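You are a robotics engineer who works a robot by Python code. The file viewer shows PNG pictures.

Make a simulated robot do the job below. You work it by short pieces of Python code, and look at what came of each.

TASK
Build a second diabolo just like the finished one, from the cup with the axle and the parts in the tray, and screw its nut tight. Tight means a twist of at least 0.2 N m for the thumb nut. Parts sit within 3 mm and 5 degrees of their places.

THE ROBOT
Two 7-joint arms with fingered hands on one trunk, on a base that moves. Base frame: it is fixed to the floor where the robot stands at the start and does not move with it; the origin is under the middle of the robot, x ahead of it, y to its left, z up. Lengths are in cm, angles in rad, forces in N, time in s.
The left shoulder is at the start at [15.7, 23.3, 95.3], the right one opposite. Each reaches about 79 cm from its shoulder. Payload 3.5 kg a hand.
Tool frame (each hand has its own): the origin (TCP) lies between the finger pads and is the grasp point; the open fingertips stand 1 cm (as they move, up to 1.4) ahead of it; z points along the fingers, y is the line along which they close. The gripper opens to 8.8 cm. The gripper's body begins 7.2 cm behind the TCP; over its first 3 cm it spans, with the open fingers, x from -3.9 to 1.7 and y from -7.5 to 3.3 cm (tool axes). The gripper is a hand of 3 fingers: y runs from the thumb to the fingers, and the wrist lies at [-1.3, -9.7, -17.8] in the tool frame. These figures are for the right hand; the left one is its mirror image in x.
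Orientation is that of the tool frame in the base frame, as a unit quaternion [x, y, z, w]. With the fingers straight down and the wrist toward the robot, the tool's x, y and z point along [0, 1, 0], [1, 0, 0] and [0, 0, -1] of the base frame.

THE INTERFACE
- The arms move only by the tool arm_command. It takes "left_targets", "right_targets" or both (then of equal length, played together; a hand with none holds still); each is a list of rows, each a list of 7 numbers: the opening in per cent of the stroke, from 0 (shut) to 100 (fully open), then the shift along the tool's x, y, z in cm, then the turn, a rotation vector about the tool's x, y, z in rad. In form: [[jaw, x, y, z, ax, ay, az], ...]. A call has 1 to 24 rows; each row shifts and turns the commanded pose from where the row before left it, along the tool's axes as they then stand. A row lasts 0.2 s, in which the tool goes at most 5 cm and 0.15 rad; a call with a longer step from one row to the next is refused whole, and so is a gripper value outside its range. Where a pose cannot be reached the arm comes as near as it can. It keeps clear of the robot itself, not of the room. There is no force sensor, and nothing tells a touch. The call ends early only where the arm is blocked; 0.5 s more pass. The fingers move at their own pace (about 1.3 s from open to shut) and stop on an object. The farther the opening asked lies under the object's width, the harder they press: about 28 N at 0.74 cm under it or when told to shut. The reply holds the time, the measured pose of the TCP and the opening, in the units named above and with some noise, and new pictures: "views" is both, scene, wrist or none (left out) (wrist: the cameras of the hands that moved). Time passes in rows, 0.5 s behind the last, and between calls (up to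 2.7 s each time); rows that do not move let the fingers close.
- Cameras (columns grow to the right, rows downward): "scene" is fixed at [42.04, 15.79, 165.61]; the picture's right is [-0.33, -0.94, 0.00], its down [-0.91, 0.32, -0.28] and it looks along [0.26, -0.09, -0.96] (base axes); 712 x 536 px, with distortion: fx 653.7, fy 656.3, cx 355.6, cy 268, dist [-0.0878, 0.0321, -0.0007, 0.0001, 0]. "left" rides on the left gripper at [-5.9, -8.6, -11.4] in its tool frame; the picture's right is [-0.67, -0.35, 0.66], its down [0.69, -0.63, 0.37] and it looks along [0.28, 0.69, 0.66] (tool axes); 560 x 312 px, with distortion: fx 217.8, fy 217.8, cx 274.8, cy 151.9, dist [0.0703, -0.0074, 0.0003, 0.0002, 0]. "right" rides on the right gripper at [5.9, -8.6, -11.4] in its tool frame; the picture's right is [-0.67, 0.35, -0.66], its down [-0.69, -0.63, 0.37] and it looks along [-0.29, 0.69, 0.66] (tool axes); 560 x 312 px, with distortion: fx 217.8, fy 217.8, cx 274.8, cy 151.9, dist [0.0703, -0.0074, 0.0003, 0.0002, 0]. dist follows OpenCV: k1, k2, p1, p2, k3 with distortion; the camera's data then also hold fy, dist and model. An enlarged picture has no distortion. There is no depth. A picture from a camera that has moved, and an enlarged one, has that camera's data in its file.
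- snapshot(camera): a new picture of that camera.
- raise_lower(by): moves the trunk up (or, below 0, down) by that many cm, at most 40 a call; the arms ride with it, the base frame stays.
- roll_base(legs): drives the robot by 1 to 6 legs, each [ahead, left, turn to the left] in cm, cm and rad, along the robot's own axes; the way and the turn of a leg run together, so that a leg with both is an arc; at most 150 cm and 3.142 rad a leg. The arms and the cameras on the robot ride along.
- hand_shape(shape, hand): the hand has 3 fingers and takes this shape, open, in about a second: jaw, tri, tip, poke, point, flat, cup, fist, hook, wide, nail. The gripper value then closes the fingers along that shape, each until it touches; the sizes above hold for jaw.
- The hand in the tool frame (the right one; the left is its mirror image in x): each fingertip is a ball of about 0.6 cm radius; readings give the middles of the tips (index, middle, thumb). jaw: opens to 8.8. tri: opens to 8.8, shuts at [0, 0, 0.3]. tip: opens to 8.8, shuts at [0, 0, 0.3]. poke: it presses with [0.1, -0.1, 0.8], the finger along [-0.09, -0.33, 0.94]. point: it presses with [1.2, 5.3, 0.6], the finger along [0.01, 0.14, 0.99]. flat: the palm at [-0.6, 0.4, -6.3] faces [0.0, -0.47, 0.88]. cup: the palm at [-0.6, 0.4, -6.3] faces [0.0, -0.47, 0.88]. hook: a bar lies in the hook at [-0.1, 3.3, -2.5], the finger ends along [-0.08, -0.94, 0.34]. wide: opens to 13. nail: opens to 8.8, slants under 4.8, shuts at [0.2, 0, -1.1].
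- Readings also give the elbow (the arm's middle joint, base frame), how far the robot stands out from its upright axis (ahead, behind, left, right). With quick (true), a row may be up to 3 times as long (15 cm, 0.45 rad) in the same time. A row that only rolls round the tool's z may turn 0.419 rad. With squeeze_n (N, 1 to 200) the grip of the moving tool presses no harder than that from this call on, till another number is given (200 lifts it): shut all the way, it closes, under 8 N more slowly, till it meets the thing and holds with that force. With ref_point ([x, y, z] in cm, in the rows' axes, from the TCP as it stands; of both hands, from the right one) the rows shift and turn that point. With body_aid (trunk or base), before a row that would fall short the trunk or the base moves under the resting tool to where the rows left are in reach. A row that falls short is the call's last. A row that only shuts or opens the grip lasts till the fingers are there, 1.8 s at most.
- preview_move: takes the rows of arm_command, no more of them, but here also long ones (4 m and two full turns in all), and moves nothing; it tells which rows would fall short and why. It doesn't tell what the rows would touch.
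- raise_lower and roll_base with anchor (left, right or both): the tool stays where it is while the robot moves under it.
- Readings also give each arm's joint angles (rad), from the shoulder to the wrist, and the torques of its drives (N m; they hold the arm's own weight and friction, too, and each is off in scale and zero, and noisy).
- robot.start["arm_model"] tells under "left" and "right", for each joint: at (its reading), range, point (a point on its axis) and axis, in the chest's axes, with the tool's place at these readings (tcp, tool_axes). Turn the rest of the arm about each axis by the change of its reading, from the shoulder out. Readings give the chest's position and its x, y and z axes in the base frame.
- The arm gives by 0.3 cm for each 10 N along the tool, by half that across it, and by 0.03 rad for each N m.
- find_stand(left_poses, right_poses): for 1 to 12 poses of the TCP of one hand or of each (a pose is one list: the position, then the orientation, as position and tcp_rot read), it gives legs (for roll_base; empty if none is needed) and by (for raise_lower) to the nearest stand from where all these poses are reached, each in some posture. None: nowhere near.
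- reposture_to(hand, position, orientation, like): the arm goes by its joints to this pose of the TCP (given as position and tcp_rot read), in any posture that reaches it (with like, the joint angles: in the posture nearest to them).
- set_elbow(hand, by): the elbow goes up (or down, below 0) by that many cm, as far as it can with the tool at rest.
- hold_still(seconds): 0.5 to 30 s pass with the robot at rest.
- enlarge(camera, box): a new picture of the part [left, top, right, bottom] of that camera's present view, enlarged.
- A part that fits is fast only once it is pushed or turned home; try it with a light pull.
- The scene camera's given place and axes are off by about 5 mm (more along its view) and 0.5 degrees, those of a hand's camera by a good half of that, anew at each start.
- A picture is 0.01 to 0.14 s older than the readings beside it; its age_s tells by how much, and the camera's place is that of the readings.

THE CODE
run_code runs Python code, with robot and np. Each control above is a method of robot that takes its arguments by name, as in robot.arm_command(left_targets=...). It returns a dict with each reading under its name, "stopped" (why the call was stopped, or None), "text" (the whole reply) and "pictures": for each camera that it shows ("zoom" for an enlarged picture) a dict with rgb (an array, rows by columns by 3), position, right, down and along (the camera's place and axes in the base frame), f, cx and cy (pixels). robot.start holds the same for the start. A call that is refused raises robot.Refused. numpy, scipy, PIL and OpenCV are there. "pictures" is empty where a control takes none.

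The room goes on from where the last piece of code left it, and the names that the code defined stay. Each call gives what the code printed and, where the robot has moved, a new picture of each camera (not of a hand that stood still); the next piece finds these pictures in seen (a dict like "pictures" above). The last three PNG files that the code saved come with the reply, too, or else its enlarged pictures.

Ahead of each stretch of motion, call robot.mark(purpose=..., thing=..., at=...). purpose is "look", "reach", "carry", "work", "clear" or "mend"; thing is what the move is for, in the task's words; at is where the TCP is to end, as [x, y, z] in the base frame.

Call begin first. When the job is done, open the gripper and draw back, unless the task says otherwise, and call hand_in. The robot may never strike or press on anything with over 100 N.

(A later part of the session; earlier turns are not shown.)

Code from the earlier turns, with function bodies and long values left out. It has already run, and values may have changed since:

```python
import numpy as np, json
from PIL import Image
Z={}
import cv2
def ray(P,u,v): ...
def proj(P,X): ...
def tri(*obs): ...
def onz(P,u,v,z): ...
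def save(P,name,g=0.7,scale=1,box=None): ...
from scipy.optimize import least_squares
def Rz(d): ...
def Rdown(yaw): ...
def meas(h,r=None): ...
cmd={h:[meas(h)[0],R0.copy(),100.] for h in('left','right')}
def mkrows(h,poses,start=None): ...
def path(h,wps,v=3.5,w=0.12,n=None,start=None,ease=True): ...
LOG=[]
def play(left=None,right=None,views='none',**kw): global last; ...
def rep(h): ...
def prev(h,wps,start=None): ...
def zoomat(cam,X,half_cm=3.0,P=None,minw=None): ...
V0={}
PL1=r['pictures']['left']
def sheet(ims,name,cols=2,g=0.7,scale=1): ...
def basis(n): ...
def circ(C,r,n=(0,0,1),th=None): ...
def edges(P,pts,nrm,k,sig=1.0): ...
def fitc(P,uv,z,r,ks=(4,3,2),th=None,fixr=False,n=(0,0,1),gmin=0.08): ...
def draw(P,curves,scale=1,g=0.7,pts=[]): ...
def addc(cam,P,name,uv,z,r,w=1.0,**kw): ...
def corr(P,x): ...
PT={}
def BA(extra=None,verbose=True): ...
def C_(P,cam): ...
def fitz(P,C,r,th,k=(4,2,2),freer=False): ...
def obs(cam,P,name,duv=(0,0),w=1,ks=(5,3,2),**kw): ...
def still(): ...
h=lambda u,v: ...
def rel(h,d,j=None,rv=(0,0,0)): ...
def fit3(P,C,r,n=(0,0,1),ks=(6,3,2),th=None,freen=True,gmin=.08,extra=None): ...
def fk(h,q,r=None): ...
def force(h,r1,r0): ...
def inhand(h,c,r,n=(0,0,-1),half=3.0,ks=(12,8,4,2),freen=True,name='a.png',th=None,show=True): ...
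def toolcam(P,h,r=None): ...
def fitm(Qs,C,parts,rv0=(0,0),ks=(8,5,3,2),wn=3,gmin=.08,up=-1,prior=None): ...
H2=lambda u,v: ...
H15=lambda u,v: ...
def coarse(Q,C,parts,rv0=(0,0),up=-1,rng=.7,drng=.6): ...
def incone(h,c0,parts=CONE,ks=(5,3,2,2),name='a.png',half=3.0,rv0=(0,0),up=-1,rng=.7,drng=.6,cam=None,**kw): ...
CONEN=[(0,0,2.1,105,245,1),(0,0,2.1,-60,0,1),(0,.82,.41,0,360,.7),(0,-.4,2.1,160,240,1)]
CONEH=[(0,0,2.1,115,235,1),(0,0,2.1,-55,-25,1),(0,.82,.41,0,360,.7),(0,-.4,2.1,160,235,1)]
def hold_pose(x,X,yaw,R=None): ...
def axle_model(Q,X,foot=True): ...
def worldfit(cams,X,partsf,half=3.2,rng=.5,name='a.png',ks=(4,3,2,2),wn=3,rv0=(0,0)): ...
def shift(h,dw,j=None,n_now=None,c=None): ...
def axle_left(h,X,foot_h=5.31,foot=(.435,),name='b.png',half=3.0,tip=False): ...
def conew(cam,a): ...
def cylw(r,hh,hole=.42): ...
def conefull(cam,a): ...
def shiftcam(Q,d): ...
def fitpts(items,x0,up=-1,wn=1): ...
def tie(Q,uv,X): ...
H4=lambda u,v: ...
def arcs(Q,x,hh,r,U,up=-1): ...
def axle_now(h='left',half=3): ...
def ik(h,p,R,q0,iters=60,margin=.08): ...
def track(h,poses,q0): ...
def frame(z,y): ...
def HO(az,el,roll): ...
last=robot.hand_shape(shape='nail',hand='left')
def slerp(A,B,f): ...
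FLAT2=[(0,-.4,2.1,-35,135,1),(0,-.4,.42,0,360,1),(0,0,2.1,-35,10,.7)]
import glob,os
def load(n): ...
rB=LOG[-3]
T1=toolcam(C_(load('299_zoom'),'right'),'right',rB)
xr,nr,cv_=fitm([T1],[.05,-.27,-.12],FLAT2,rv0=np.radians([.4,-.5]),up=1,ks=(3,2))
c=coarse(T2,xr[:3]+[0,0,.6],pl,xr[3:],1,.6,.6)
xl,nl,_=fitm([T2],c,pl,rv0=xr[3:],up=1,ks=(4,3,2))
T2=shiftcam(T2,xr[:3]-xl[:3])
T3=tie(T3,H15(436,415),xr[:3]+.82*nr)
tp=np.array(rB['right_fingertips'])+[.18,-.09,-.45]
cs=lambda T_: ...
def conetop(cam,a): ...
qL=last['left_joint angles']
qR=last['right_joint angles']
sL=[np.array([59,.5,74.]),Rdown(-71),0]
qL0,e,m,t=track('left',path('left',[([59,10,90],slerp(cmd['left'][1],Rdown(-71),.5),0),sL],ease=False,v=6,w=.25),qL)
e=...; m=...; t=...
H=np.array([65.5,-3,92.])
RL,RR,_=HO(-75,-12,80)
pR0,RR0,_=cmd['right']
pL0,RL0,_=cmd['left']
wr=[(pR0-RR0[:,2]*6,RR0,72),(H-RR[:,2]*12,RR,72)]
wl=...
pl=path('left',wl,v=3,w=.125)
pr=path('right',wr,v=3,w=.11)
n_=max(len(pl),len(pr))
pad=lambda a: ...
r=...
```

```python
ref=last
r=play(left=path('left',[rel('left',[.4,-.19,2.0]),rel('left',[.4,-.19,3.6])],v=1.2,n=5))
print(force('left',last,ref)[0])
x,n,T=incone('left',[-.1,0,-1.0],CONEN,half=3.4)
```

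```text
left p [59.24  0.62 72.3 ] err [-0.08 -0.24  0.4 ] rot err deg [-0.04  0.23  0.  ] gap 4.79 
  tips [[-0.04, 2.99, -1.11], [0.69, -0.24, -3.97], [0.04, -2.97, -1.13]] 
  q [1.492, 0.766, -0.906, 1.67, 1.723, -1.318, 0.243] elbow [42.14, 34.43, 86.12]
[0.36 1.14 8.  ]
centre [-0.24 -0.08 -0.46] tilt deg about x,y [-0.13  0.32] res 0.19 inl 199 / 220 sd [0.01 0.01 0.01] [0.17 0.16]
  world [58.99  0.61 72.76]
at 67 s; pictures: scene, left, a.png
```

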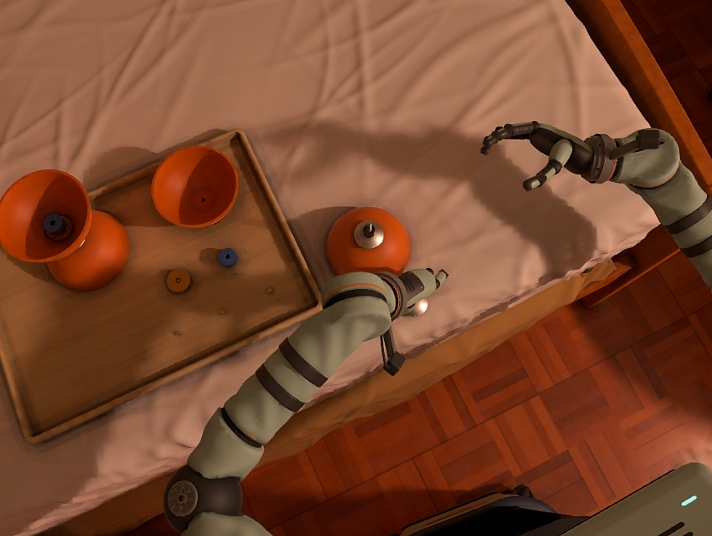

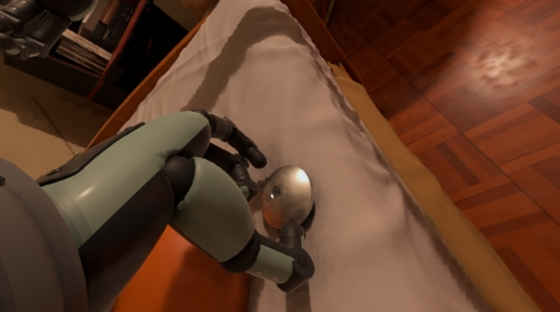

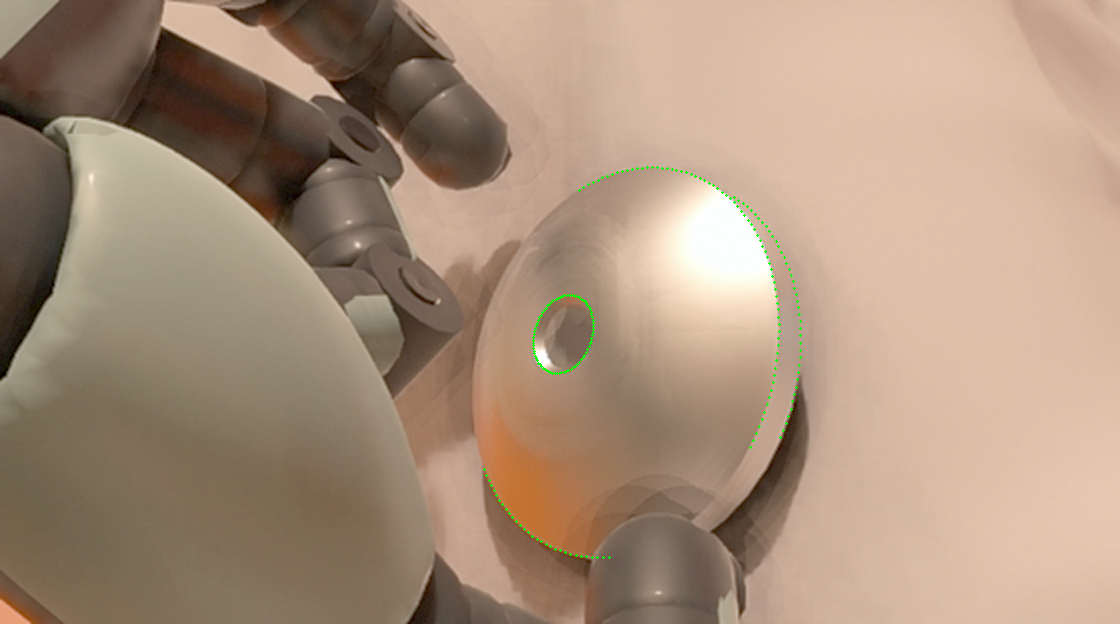

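```python
def contact(h,r1,r0):
    p,R,J,pts=fk(h,r1[h+'_joint angles'],r1);dt=np.array(r1[h+'_joint torques'])-r0[h+'_joint torques']
    W=1/np.array([.35,.35,.3,.2,.06,.06,.04]);A=np.c_[J[:3].T/100,J[3:].T]
    A2=np.r_[A*W[:,None],np.diag([.3,.3,.02,.5,.5,10])];s=np.linalg.lstsq(A2,np.r_[-dt*W,np.zeros(6)],rcond=None)[0]
    sd=np.sqrt(np.diag(np.linalg.inv(A2.T@A2)))
    F,M=R.T@s[:3],R.T@s[3:];print('dt',dt,'F tool',F,'M tool',M,'sd',sd,'lever cm x,y',-M[1]/F[2]*100,M[0]/F[2]*100)
contact('left',last,ref)
p,R=meas('left')
save(zoomat('scene',p,6),'a.png',.7,1.5)
Pr=robot.snapshot(camera='right')['pictures']['right'];print(proj(Pr,p))
save(zoomat('left',p+R@[0,-3,-1],4),'b.png',.7,2)
```

```text
dt [-3.08 -1.24 -3.24 -0.74  0.02 -0.57 -0.11] F tool [ 0.42 -2.12 -7.74] M tool [-0.28  0.06 -0.12] sd [0.82 0.97 0.64 0.2  0.15 0.08] lever cm x,y 0.7339700541274882 3.641960115431054
[311.09 334.33]
at 67 s; pictures: a.png, b.png
```

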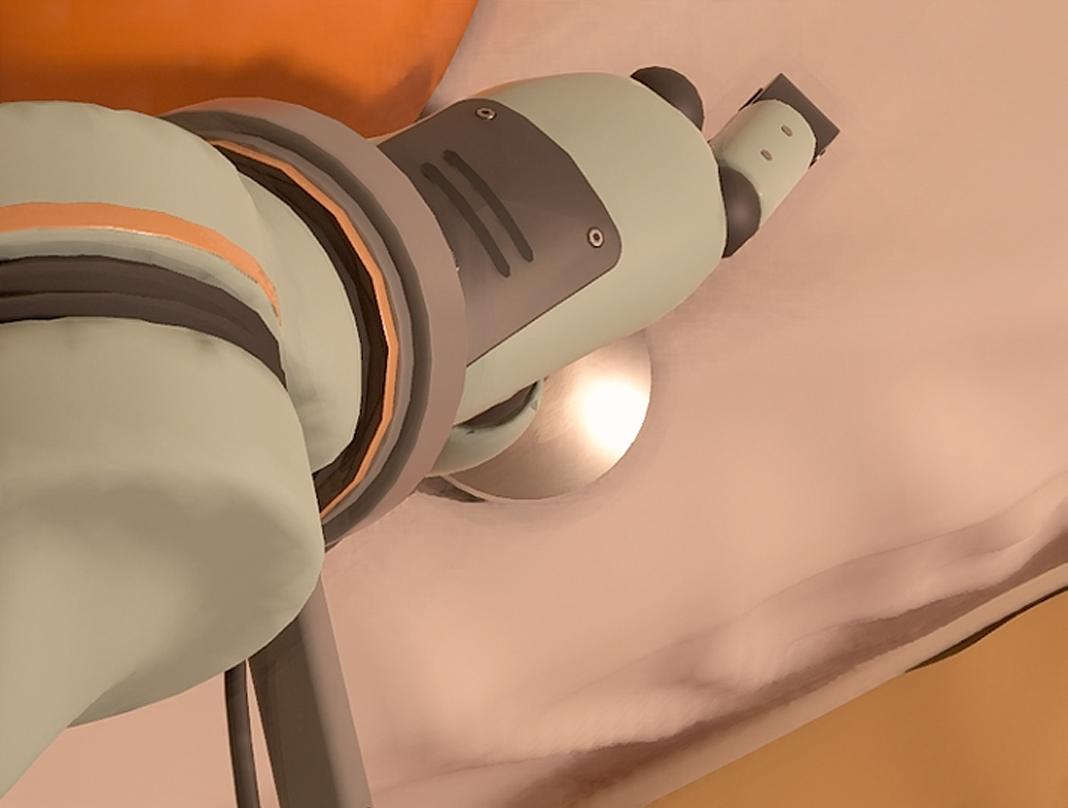

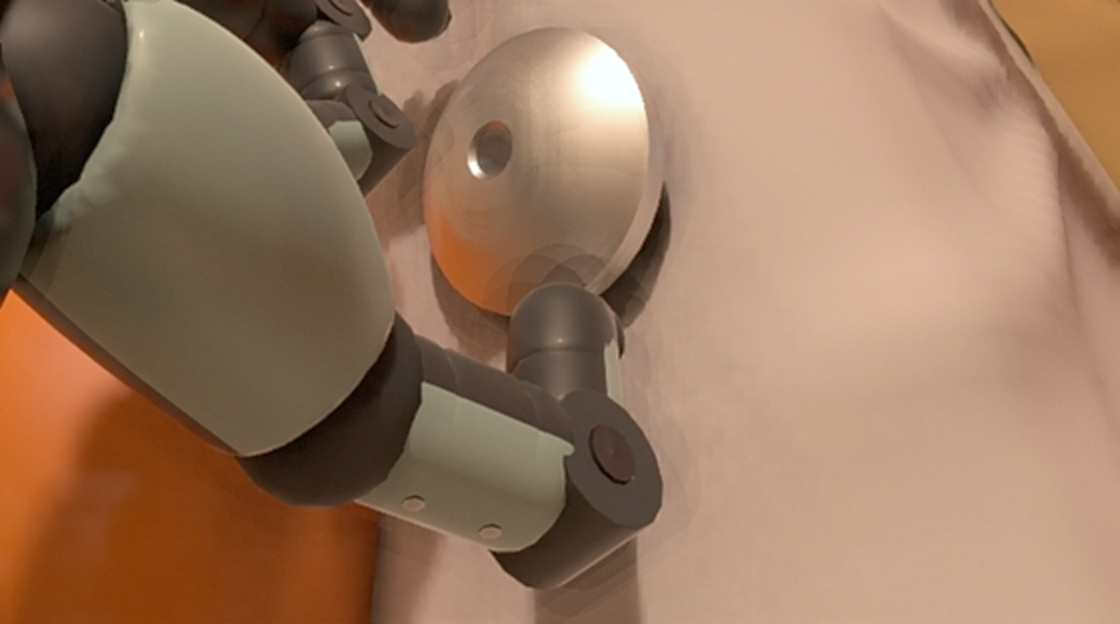

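```python
r=play(left=[rel('left',[-.08,0,.15]),rel('left',[-.08,0,.3])])
contact('left',last,ref)
x,n,T=incone('left',x[:3],CONEN,half=3.4)
```

```text
left p [59.23  0.62 72.28] err [-0.01 -0.21  0.68] rot err deg [0.09 0.13 0.  ] gap 4.78 
  tips [[-0.04, 2.99, -1.11], [0.69, -0.24, -3.97], [0.04, -2.97, -1.13]] 
  q [1.494, 0.764, -0.908, 1.669, 1.721, -1.319, 0.243] elbow [42.29, 34.35, 85.83]
dt [-6.86 -1.94 -6.01 -1.62 -0.3  -0.86 -0.1 ] F tool [ -0.05  -3.89 -16.67] M tool [ 0.    0.02 -0.02] sd [0.82 0.98 0.64 0.2  0.15 0.08] lever cm x,y 0.11502605901024614 -0.024999288177818296
centre [-0.25 -0.18 -0.59] tilt deg about x,y [-0.23  0.27] res 0.19 inl 200 / 225 sd [0.01 0.01 0.01] [0.17 0.16]
  world [58.93  0.7  72.87]
at 68 s; pictures: scene, a.png
```

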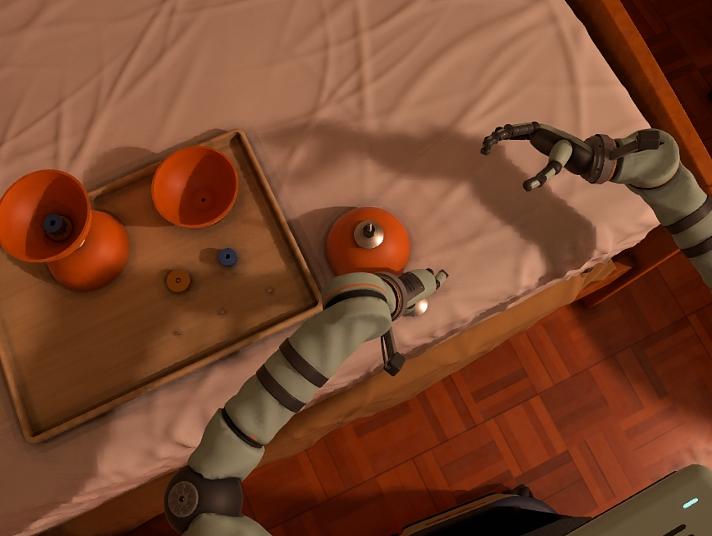

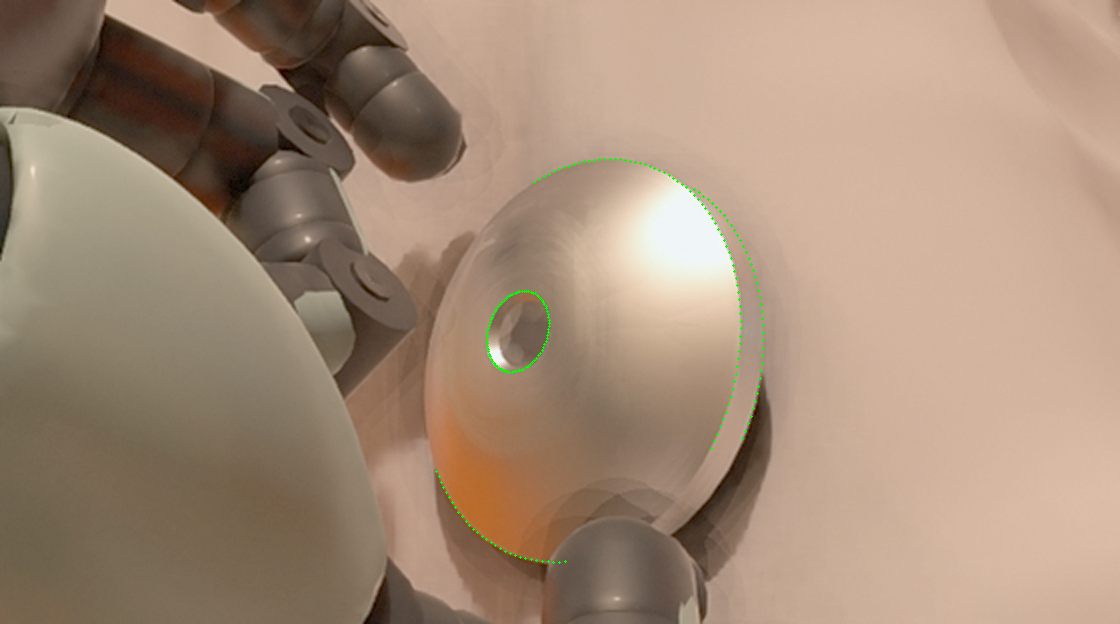

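```python
r=play(left=[rel('left',[0,0,-.32]),rel('left',[0,0,-.32],0)],squeeze_n=5)
contact('left',last,ref)
x,n,T=incone('left',x[:3],CONEH,half=3.2)
```

```text
left p [59.21  0.51 72.29] err [-0.03 -0.32  0.37] rot err deg [-0.15  0.21 -0.11] gap 3.88 
  tips [[-0.11, 2.36, -1.08], [0.69, -0.24, -3.97], [-0.11, -2.53, -1.05]] 
  q [1.492, 0.766, -0.906, 1.674, 1.721, -1.316, 0.244] elbow [42.62, 34.61, 85.91]
dt [-2.87  0.01 -2.21 -0.19 -0.11 -0.43 -0.08] F tool [ 1.12  1.36 -5.9 ] M tool [ 0.36 -0.18  0.05] sd [0.81 0.98 0.64 0.2  0.15 0.08] lever cm x,y -3.0789294396376854 -6.018630462837583
centre [-0.21 -0.35 -0.41] tilt deg about x,y [-0.03  0.1 ] res 0.18 inl 170 / 193 sd [0.01 0.01 0.01] [0.21 0.24]
  world [58.9   0.77 72.7 ]
at 69 s; pictures: scene, left, a.png
```

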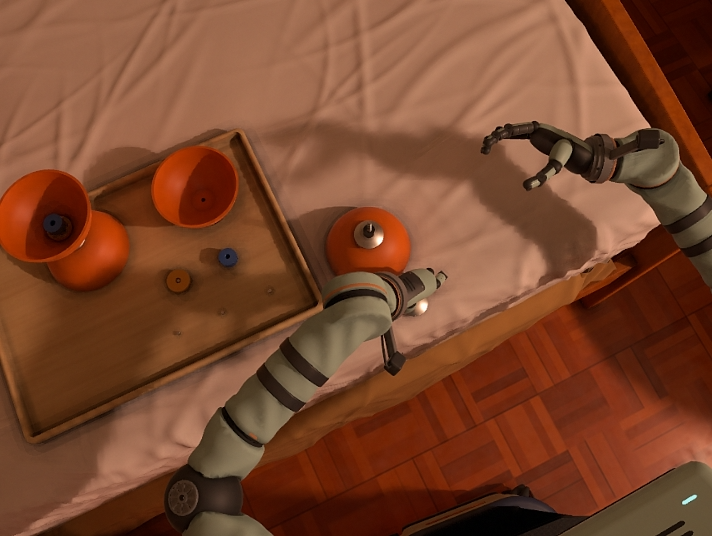

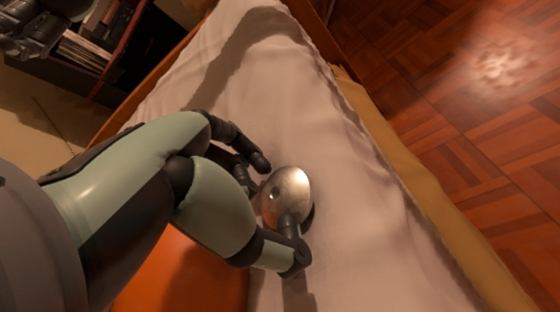

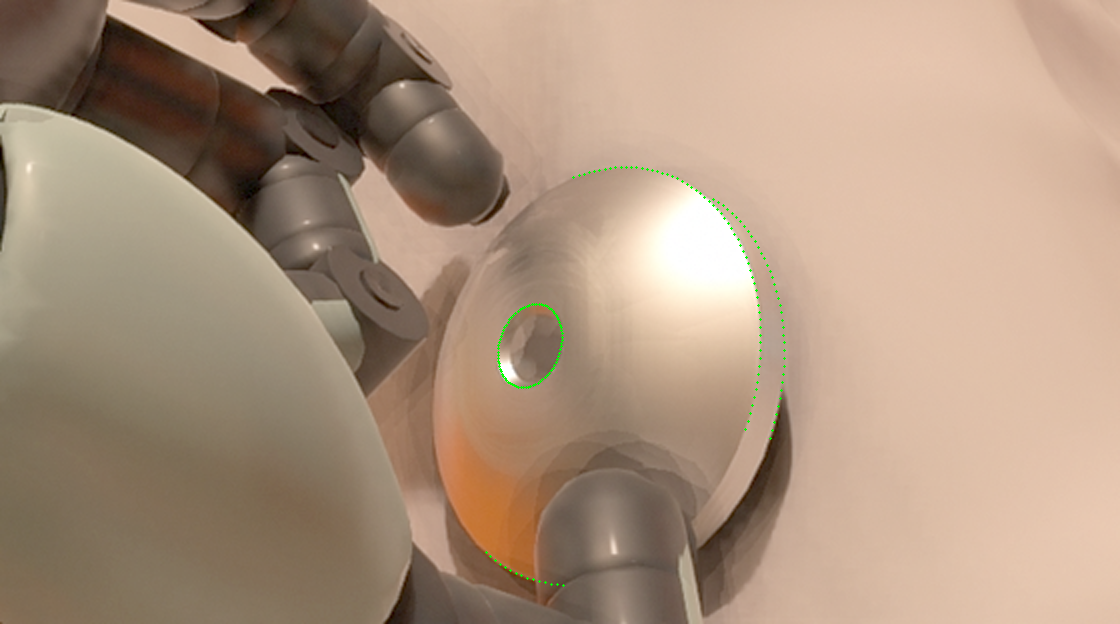

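```python
a,b=LOG[-3],LOG[-2]
p,R,J,pts=fk('left',b['left_joint angles'],b)
print('J vertical',J[2]/100,'\nJ tool x',R[:,0]@J[:3]/100,'\nJ tool y',R[:,1]@J[:3]/100)
print('dt 8->17',np.array(b['left_joint torques'])-a['left_joint torques'])
for r_ in LOG[-4:]: print(r_['left_joint torques'],r_['left_joint angles'],r_['left_position'],r_['chest position'])
print(pts)
S=robot.snapshot(camera='scene')['pictures']['scene']
save(robot.enlarge(camera='scene',box=[250,200,500,390])['pictures']['zoom'],'a.png',.7,1.5)
save(robot.enlarge(camera='right',box=[60,200,330,312])['pictures']['zoom'],'b.png',.7,2)
save(zoomat('left',meas('left')[0]+meas('left')[1]@[0,2.3,-.6],1.2),'c.png',1.3,2)
```

```text
J vertical [0.46 0.02 0.39 0.11 0.02 0.09 0.01] 
J tool x [ 0.1   0.39  0.14 -0.32 -0.19 -0.06 -0.03] 
J tool y [ 0.19 -0.36  0.1   0.08  0.02  0.15  0.01]
dt 8->17 [-3.78 -0.7  -2.77 -0.88 -0.32 -0.29  0.01]
[13.15, 4.34, 6.18, 1.17, 0.1, 0.35, 0.07] [1.555, 0.785, -0.897, 1.693, 1.784, -1.365, 0.297] [58.94, 0.4, 75.44] [9.8, -0.0, 95.25]
[10.07, 3.1, 2.94, 0.43, 0.12, -0.22, -0.04] [1.492, 0.766, -0.906, 1.67, 1.723, -1.318, 0.243] [59.24, 0.62, 72.3] [9.78, -0.16, 95.31]
[6.29, 2.4, 0.17, -0.45, -0.2, -0.51, -0.03] [1.494, 0.764, -0.908, 1.669, 1.721, -1.319, 0.243] [59.23, 0.62, 72.28] [9.56, -0.02, 95.18]
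[10.28, 4.35, 3.97, 0.98, -0.01, -0.08, -0.01] [1.492, 0.766, -0.906, 1.674, 1.721, -1.316, 0.244] [59.21, 0.51, 72.29] [9.88, -0.17, 95.24]
[[12.8  17.22 93.73]
 [15.32 23.41 94.55]
 [22.92 27.46 91.83]
 [42.14 34.46 85.96]
 [48.57 27.4  86.86]
 [56.79 10.17 90.5 ]
 [57.88  7.04 86.11]]
at 69 s; pictures: a.png, b.png, c.png
```

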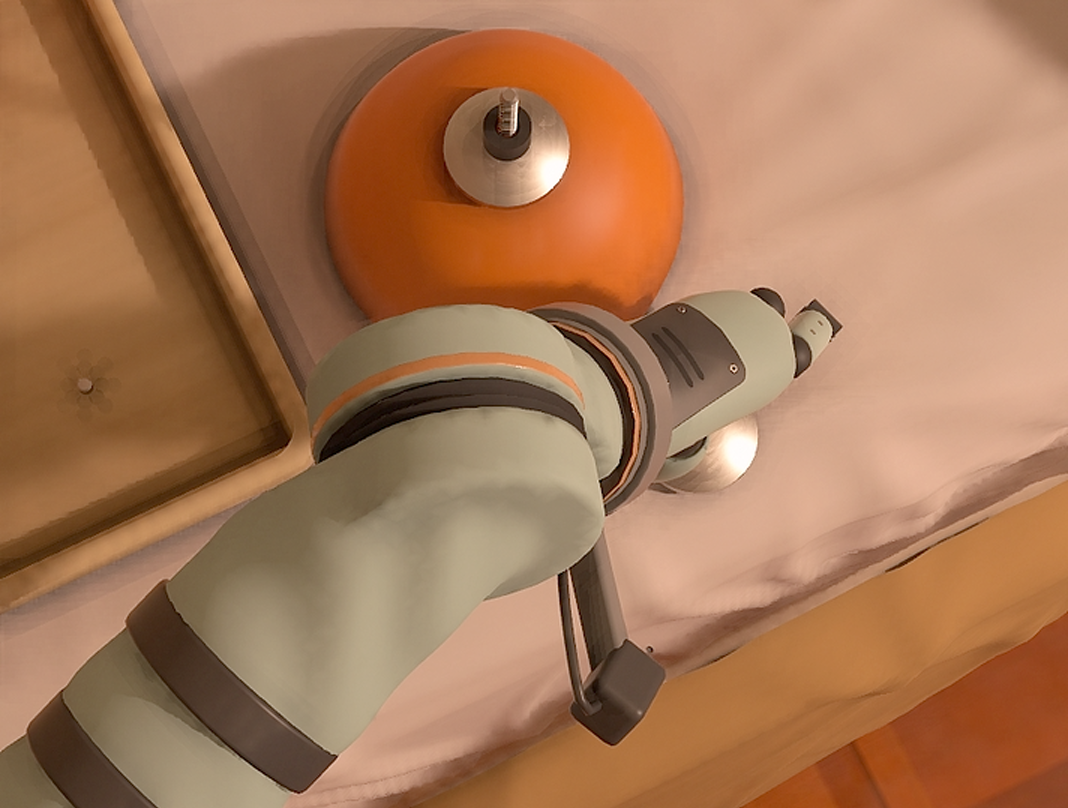

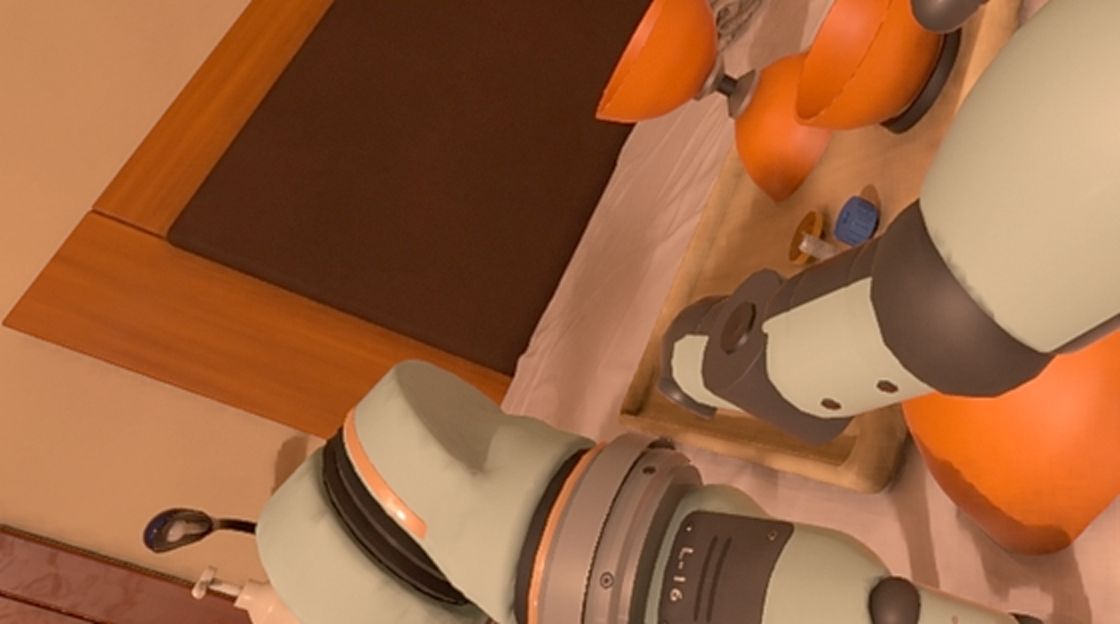

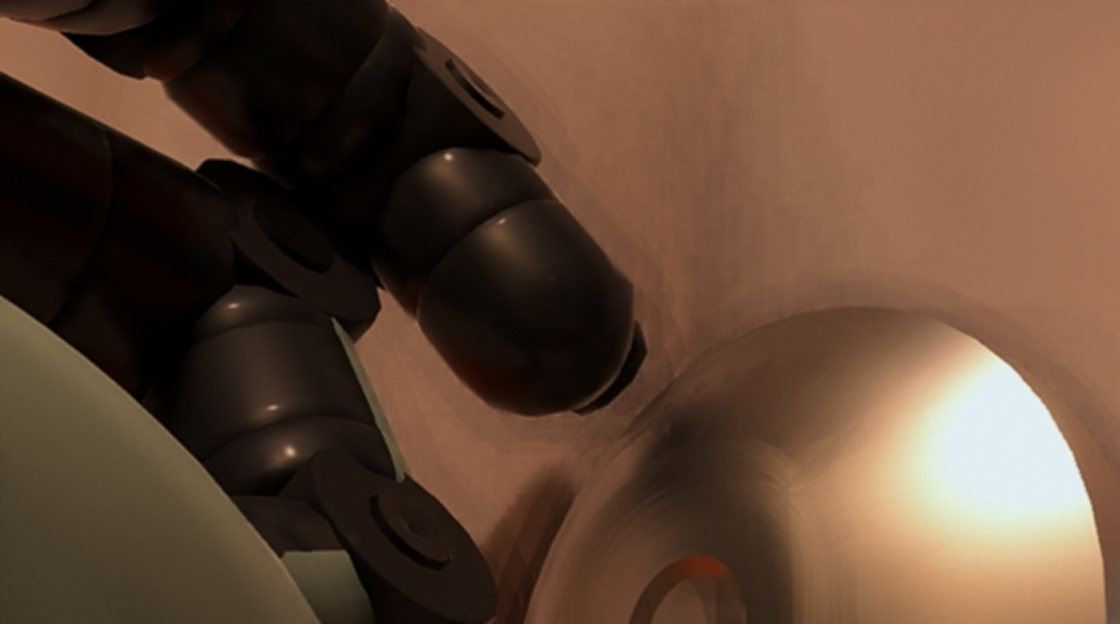

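```python
fs=[f[:-5] for f in sorted(os.listdir('pics')) if f.endswith('json')]
L=[]
for f in fs[-40:]:
    d=json.load(open('pics/%s.json'%f))
    if 'zoom' in f and abs(d['position'][0]-50.8)<1.5: print(f,d['position'],d['f'],d['cx'],d['cy']);L.append(f)
def norm(P,f=1400,c=(330,130),sz=(560,760)):
    s=f/P['f'];M=np.array([[s,0,c[0]-s*P['cx']],[0,s,c[1]-s*P['cy']]]);return cv2.warpAffine(P['rgb'],M,sz,flags=cv2.INTER_CUBIC)
ims=[norm(load(f)) for f in L]
def shiftof(A,B,box):
    x0,y0,x1,y1=box;a=cv2.cvtColor(A,cv2.COLOR_RGB2GRAY).astype(np.float32);b=cv2.cvtColor(B,cv2.COLOR_RGB2GRAY).astype(np.float32)
    m=cv2.matchTemplate(b[y0-25:y1+25,x0-25:x1+25],a[y0:y1,x0:x1],cv2.TM_CCOEFF_NORMED);_,v,_,loc=cv2.minMaxLoc(m);return loc[0]-25,loc[1]-25,round(v,2)
sheet(ims[:4],'a.png',4,.7,.7)
```

```text
331_zoom [50.95, 6.55, 86.99] 777.2 166.5 -23.7
335_zoom [50.91, 6.76, 83.76] 671.0 279.4 43.0
341_zoom [50.91, 6.76, 83.76] 495.0 243.2 -16.6
344_zoom [50.84, 6.81, 83.87] 693.2 257.9 37.7
348_zoom [50.86, 6.89, 83.62] 714.1 265.0 38.8
354_zoom [50.86, 6.89, 83.62] 1309.6 341.5 71.2
at 69 s; pictures: a.png
```

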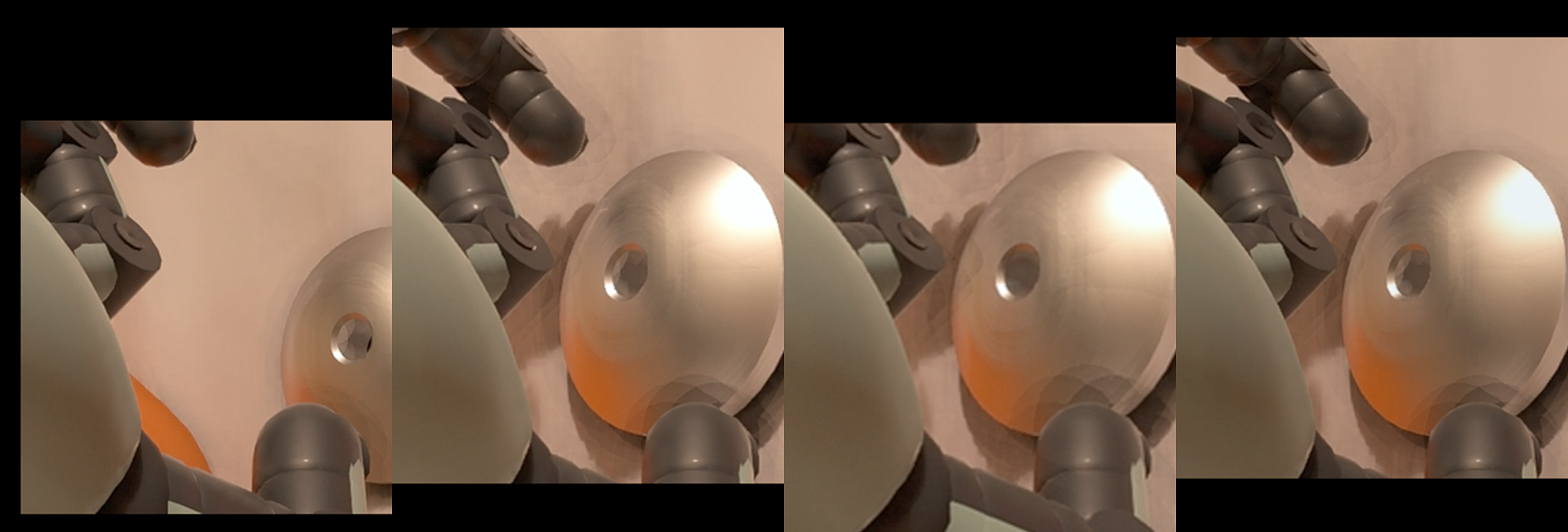

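```python
def shiftsub(A,B,box):
    x0,y0,x1,y1=box;g=lambda I:cv2.cvtColor(I,cv2.COLOR_RGB2GRAY).astype(np.float32)
    m=cv2.matchTemplate(g(B)[y0-15:y1+15,x0-15:x1+15],g(A)[y0:y1,x0:x1],cv2.TM_CCOEFF_NORMED);_,v,_,(i,j)=cv2.minMaxLoc(m);return i-15,j-15,round(v,2)
for k in(1,3):
    print(L[k],'index',shiftsub(ims[0],ims[k],(185,195,290,250)),'middle',shiftsub(ims[0],ims[k],(130,290,240,400)),'thumb',shiftsub(ims[0],ims[k],(350,600,440,670)),'thenar',shiftsub(ims[0],ims[k],(130,480,230,600)))
sheet([ims[1],ims[3],ims[4]],'a.png',3,.8,1)
```

```text
335_zoom index (0, -1, 0.99) middle (-1, -1, 0.81) thumb (-15, -15, 0.42) thenar (-15, 15, 0.81)
344_zoom index (-1, -1, 0.99) middle (-1, -1, 0.8) thumb (-15, -15, 0.43) thenar (-15, 15, 0.82)
at 69 s; pictures: a.png
```

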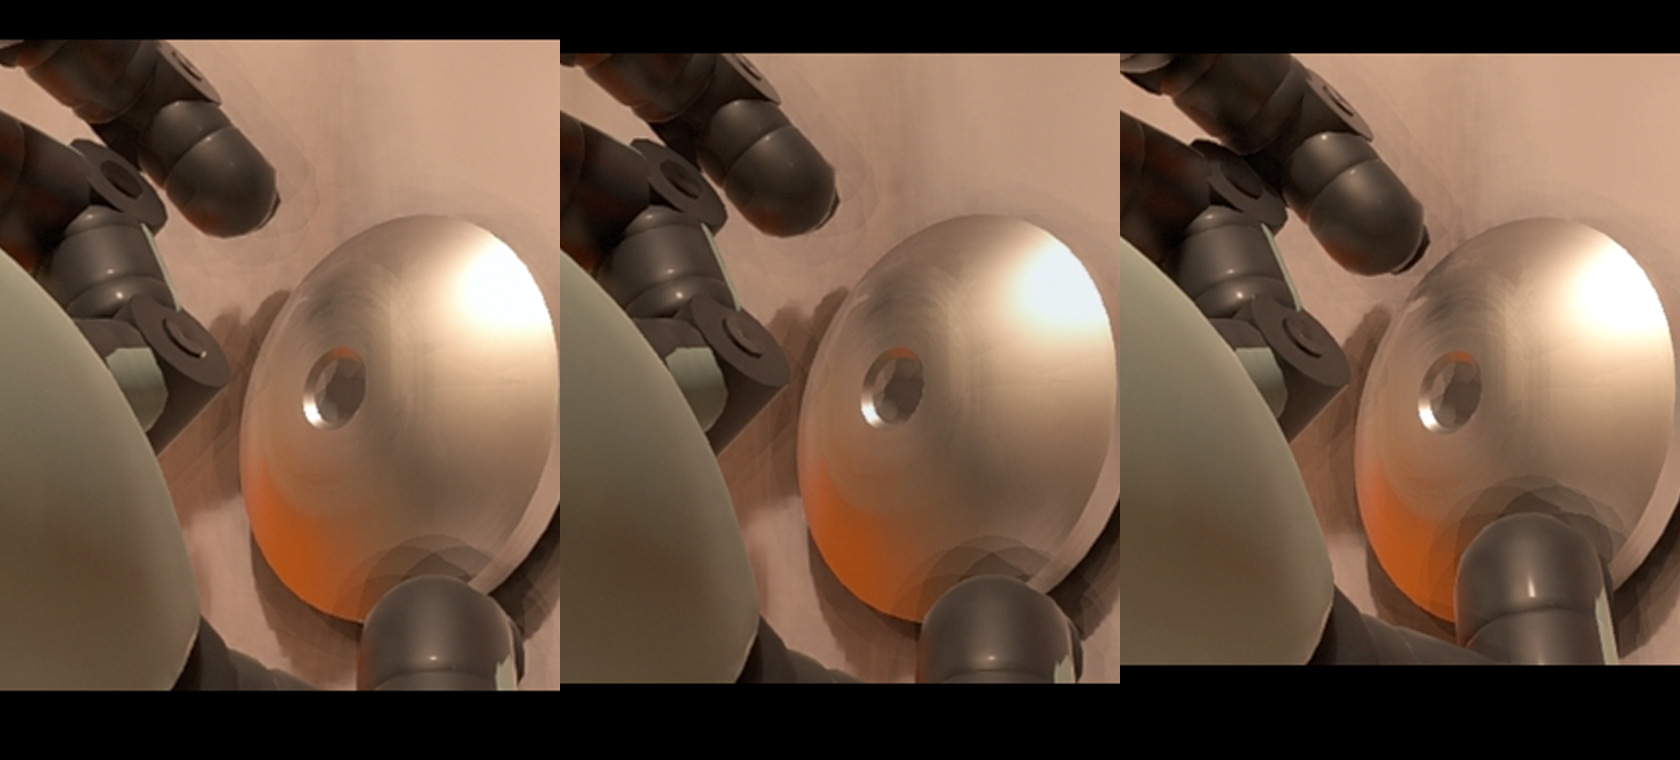

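```python
# loose cup rim from scene + right (t=62) and left pictures
QC=C_(load('315_zoom'),'scene');QC2=C_(load('317_zoom'),'right');QC3=C_(Z['l1'],'left')
for Q in(QC,QC2,QC3): print(proj(Q,[84.5,25.6,79]))
c0,e=tri((QC,*H15(528,366)),(QC3,293,80));print(c0,e)
for Q in(QC,QC3):
    C,r_,res,k=fitc(Q,c0,None,6.2,ks=(12,6,3,2));print(C,r_,res,k)
C,r_,res,k=fitc(QC,c0,None,6.2,ks=(12,6,3,2));C2,r2,res,k=fitc(QC,C,None,r_-.33,ks=(2,2));print(C2,r2,res,k)
# lower cup base in the first pictures
ims=[draw(QC,[circ(C,r_),circ(C2,r2)])]
for Q in(C_(Z['cup'],'scene'),C_(Z['l2'],'left'),C_(Z['r1'],'right')):
    d=Q['position']-PT['foot'][0];a=np.arctan2(d[1],d[0]);th=a+np.linspace(-1,1,40)
    Cb=fitz(Q,PT['foot'][0]-[0,0,5.7],r_,th,k=(10,5,2));print('base',Cb,'foot',PT['foot'][0]);ims.append(draw(Q,[circ(Cb,r_,th=th)]))
sheet(ims,'a.png',2,1)
```

```text
[349.87 252.55]
[235.54 139.16]
[284.82  79.23]
[85.59 25.39 77.23] [0.28, 0.28]
[85.68 25.64 77.23] 6.173310504916335 0.015937545697285144 120
[87.32 25.79 77.23] 6.533988219376125 0.02471714982491053 120
[85.68 25.63 77.23] 5.833690311230479 0.8783547396634188 87
base [69.1   3.42 71.39] foot [69.1   3.42 78.24]
base [69.1   3.42 72.19] foot [69.1   3.42 78.24]
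base [69.1   3.42 71.92] foot [69.1   3.42 78.24]
at 69 s; pictures: a.png
```

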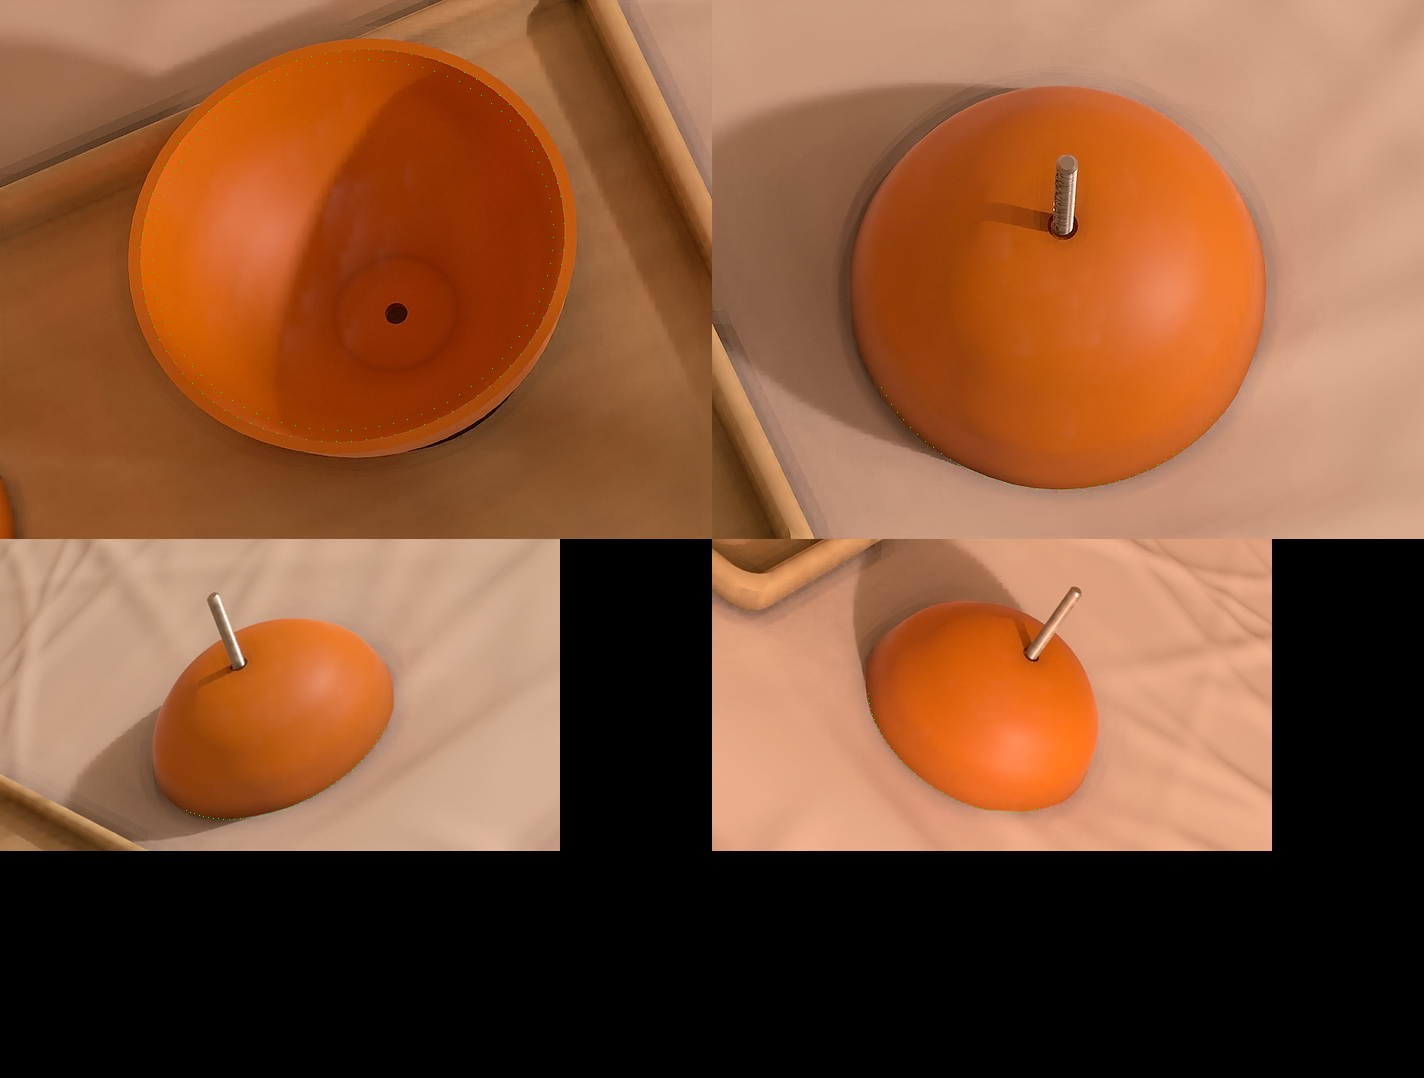

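```python
def fitcr(items,C,r,ks=(6,3,2),fixxy=False):
    x=np.r_[C,r].astype(float);x0=x.copy()
    for k in ks:
        E=[]
        for Q,th in items:
            p=proj(Q,circ(x[:3],x[3],th=th));t=proj(Q,circ(x[:3],x[3],th=th+1e-3))-p;t/=np.linalg.norm(t,axis=1)[:,None];nr=np.c_[t[:,1],-t[:,0]]
            e,g=edges(Q,p,nr,k);E.append((e,nr,g>.08))
        s=least_squares(lambda x:np.concatenate([((proj(Q,circ(x[:3],x[3],th=th))-e)*nr).sum(1)[ok] for (Q,th),(e,nr,ok) in zip(items,E)]+[(x[:2]-x0[:2])*(1000 if fixxy else 0)]),x,loss='soft_l1',f_scale=.5);x=s.x
    print(x,np.median(abs(s.fun)).round(2));return x
full=np.linspace(0,2*np.pi,120,endpoint=False)
o,d=ray(QC,*proj(QC,[85.68,25.64,77.23]))
xi=fitcr([(QC,full),(QC3,full)],o+d*(79.0-o[2])/d[2],6.05,ks=(4,3,2))
xo=fitcr([(QC,full),(QC3,full)],xi[:3],xi[3]+.33,ks=(2,2))
its=[]
for Q in(C_(Z['cup'],'scene'),C_(Z['l2'],'left'),C_(Z['r1'],'right')):
    d=Q['position']-PT['foot'][0];a=np.arctan2(d[1],d[0]);its.append((Q,a+np.linspace(-1.2,1.2,50)))
xb=fitcr(its,[69.1,3.42,72.4],6.38,ks=(5,3,2),fixxy=True)
hole,e=tri((QC,*H15(594,470)),(QC,*H15(594,470))) if 0 else (None,0)
o,d=ray(QC,*H15(594,469));t=((xo[:2]-o[:2])@d[:2])/(d[:2]@d[:2]);print('hole',o+d*t)
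sheet([draw(QC,[circ(xo[:3],xo[3]),circ(xi[:3],xi[3])]),draw(QC3,[circ(xo[:3],xo[3]),circ(xi[:3],xi[3])])]+[draw(Q,[circ(xb[:3],xb[3],th=th)]) for Q,th in its[:2]],'a.png',2,1)
```

```text
[84.71 25.43 79.17  6.04] 0.26
[84.77 25.44 79.05  6.39] 0.18
[69.1   3.42 72.47  6.42] 0.48
hole [84.77 25.42 73.67]
at 69 s; pictures: a.png
```

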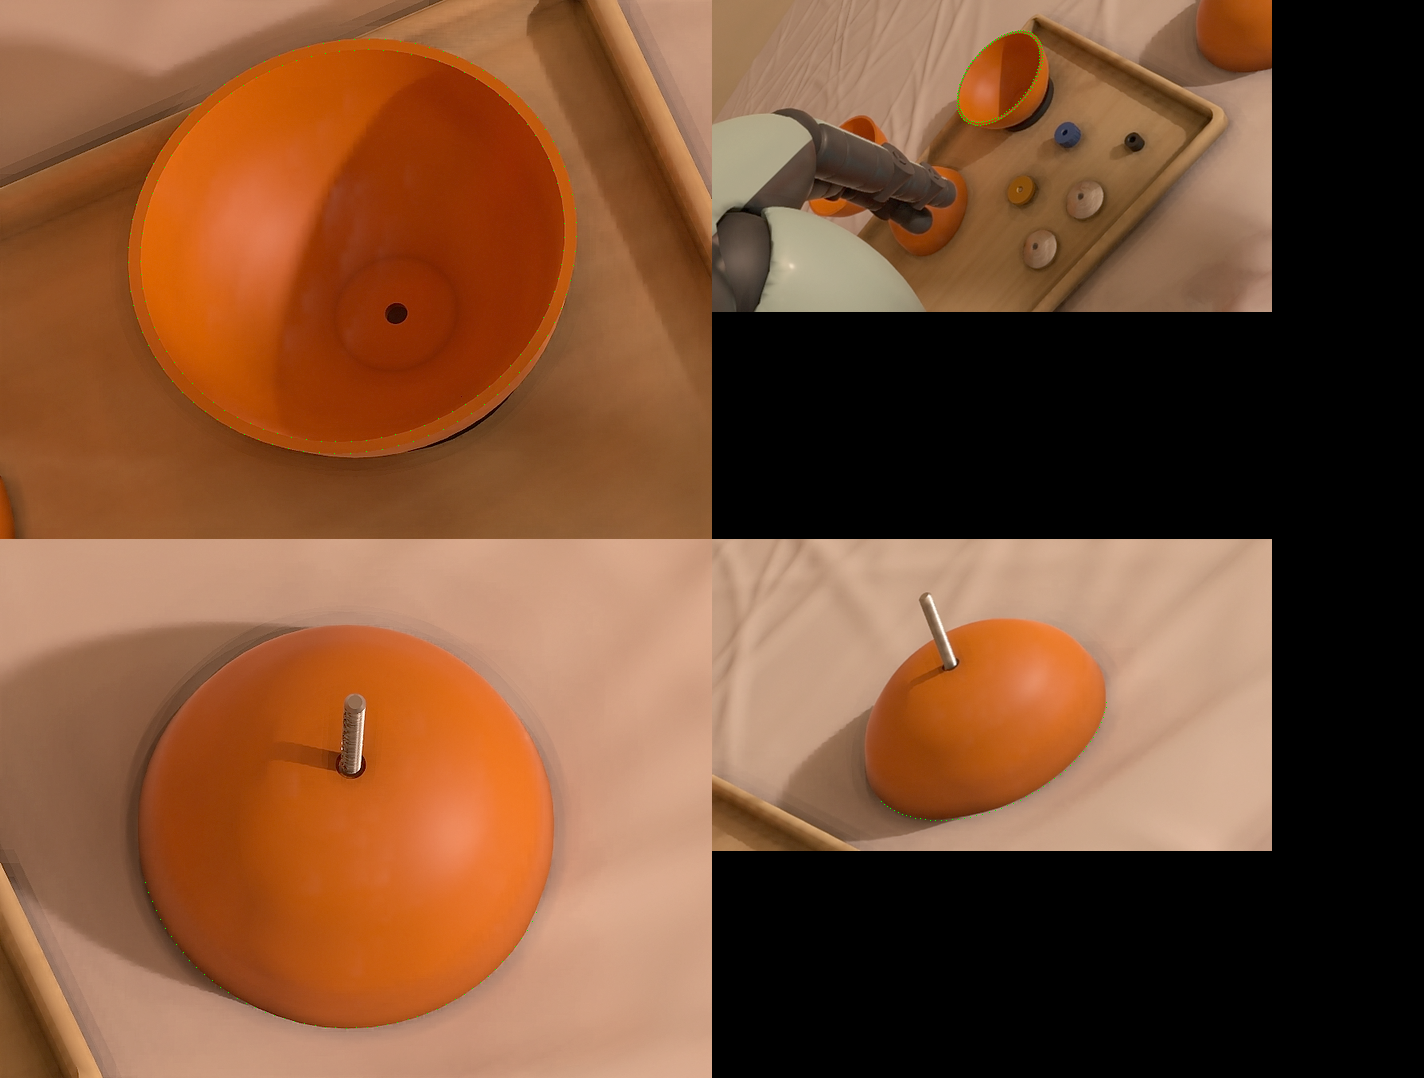

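```python
r=play(left=[rel('left',[0,0,0],54.5),rel('left',[0,0,-.05],54.5,[.06,0,0]),rel('left',[0,0,-.1],54.5,[.12,0,0])])
contact('left',last,ref)
x,n,T=incone('left',[-.2,-.2,-.45],CONEN,half=3.4,rv0=(-.12,0))
p,R=meas('left');print('tips world',[p+R@t for t in np.array(last['left_fingertips'])])
```

```text
left p [59.22  0.51 72.58] err [-0.02 -0.32  0.56] rot err deg [-0.36 -0.04 -0.2 ] gap 4.78 
  tips [[-0.03, 3.02, -1.21], [0.69, -0.24, -3.97], [0.02, -3.11, -1.04]] 
  q [1.581, 0.733, -0.969, 1.613, 1.78, -1.426, 0.307] elbow [43.3, 32.84, 87.81]
dt [-3.14  0.8  -3.35 -0.77 -0.21 -1.29 -0.1 ] F tool [ 0.14  1.41 -6.06] M tool [-0.66 -0.04 -0.02] sd [0.87 0.98 0.63 0.21 0.17 0.07] lever cm x,y -0.6806599519464495 10.94751880579647
centre [-0.17 -0.16 -0.21] tilt deg about x,y [-6.51  0.12] res 0.17 inl 199 / 212 sd [0.01 0.01 0.01] [0.18 0.18]
  world [59.02  0.58 72.8 ]
tips world [array([60.2 , -2.47, 73.44]), array([59.95,  0.53, 76.55]), array([58.28,  3.33, 73.97])]
at 70 s; pictures: scene, left, a.png
```

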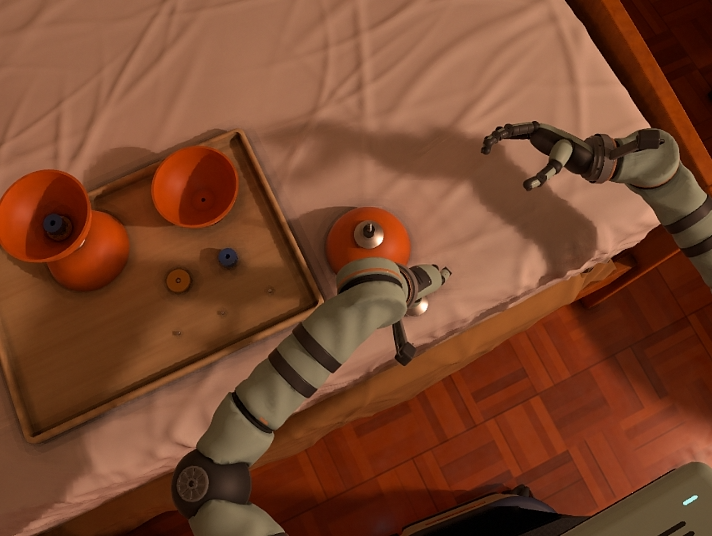

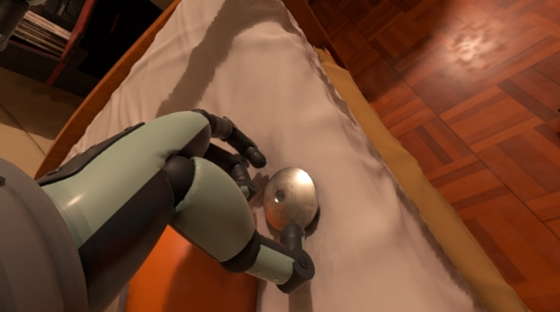

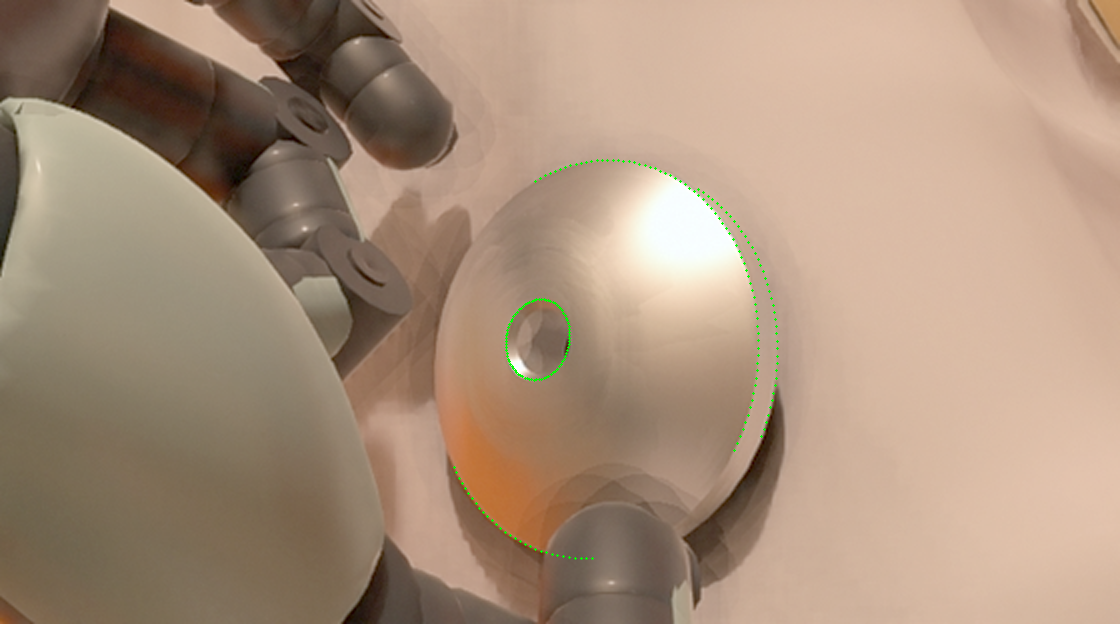

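```python
S0=C_(robot.start['pictures']['scene'],'scene')
im=(255*(S0['rgb']/255.)**.65).astype(np.uint8)
# top-down map at bed level
def topdown(Q,x0,x1,y0,y1,z,s=14):
    xs=np.arange(x1,x0,-1/s);ys=np.arange(y1,y0,-1/s);Y,X=np.meshgrid(ys,xs)
    uv=proj(Q,np.c_[X.ravel(),Y.ravel(),np.full(X.size,z)]).reshape(*X.shape,2).astype(np.float32)
    o=cv2.remap((255*(Q['rgb']/255.)**.65).astype(np.uint8),uv[...,0],uv[...,1],cv2.INTER_CUBIC)
    for x in range(int(np.ceil(x0/5)*5),int(x1),5):
        cv2.line(o,(0,int((x1-x)*s)),(12,int((x1-x)*s)),(0,255,0));cv2.putText(o,str(x),(14,int((x1-x)*s)+4),0,.4,(0,255,0))
    for y in range(int(np.ceil(y0/5)*5),int(y1),5):
        cv2.line(o,(int((y1-y)*s),0),(int((y1-y)*s),12),(0,255,0));cv2.putText(o,str(y),(int((y1-y)*s)-8,26),0,.4,(0,255,0))
    return o
Image.fromarray(topdown(S0,45,100,-25,55,72.4)).save('a.png')
save(V0['right','spacer'],'b.png',.7,2);save(PL1,'c.png',.6,2)
```

```text
at 70 s; pictures: a.png, b.png, c.png
```

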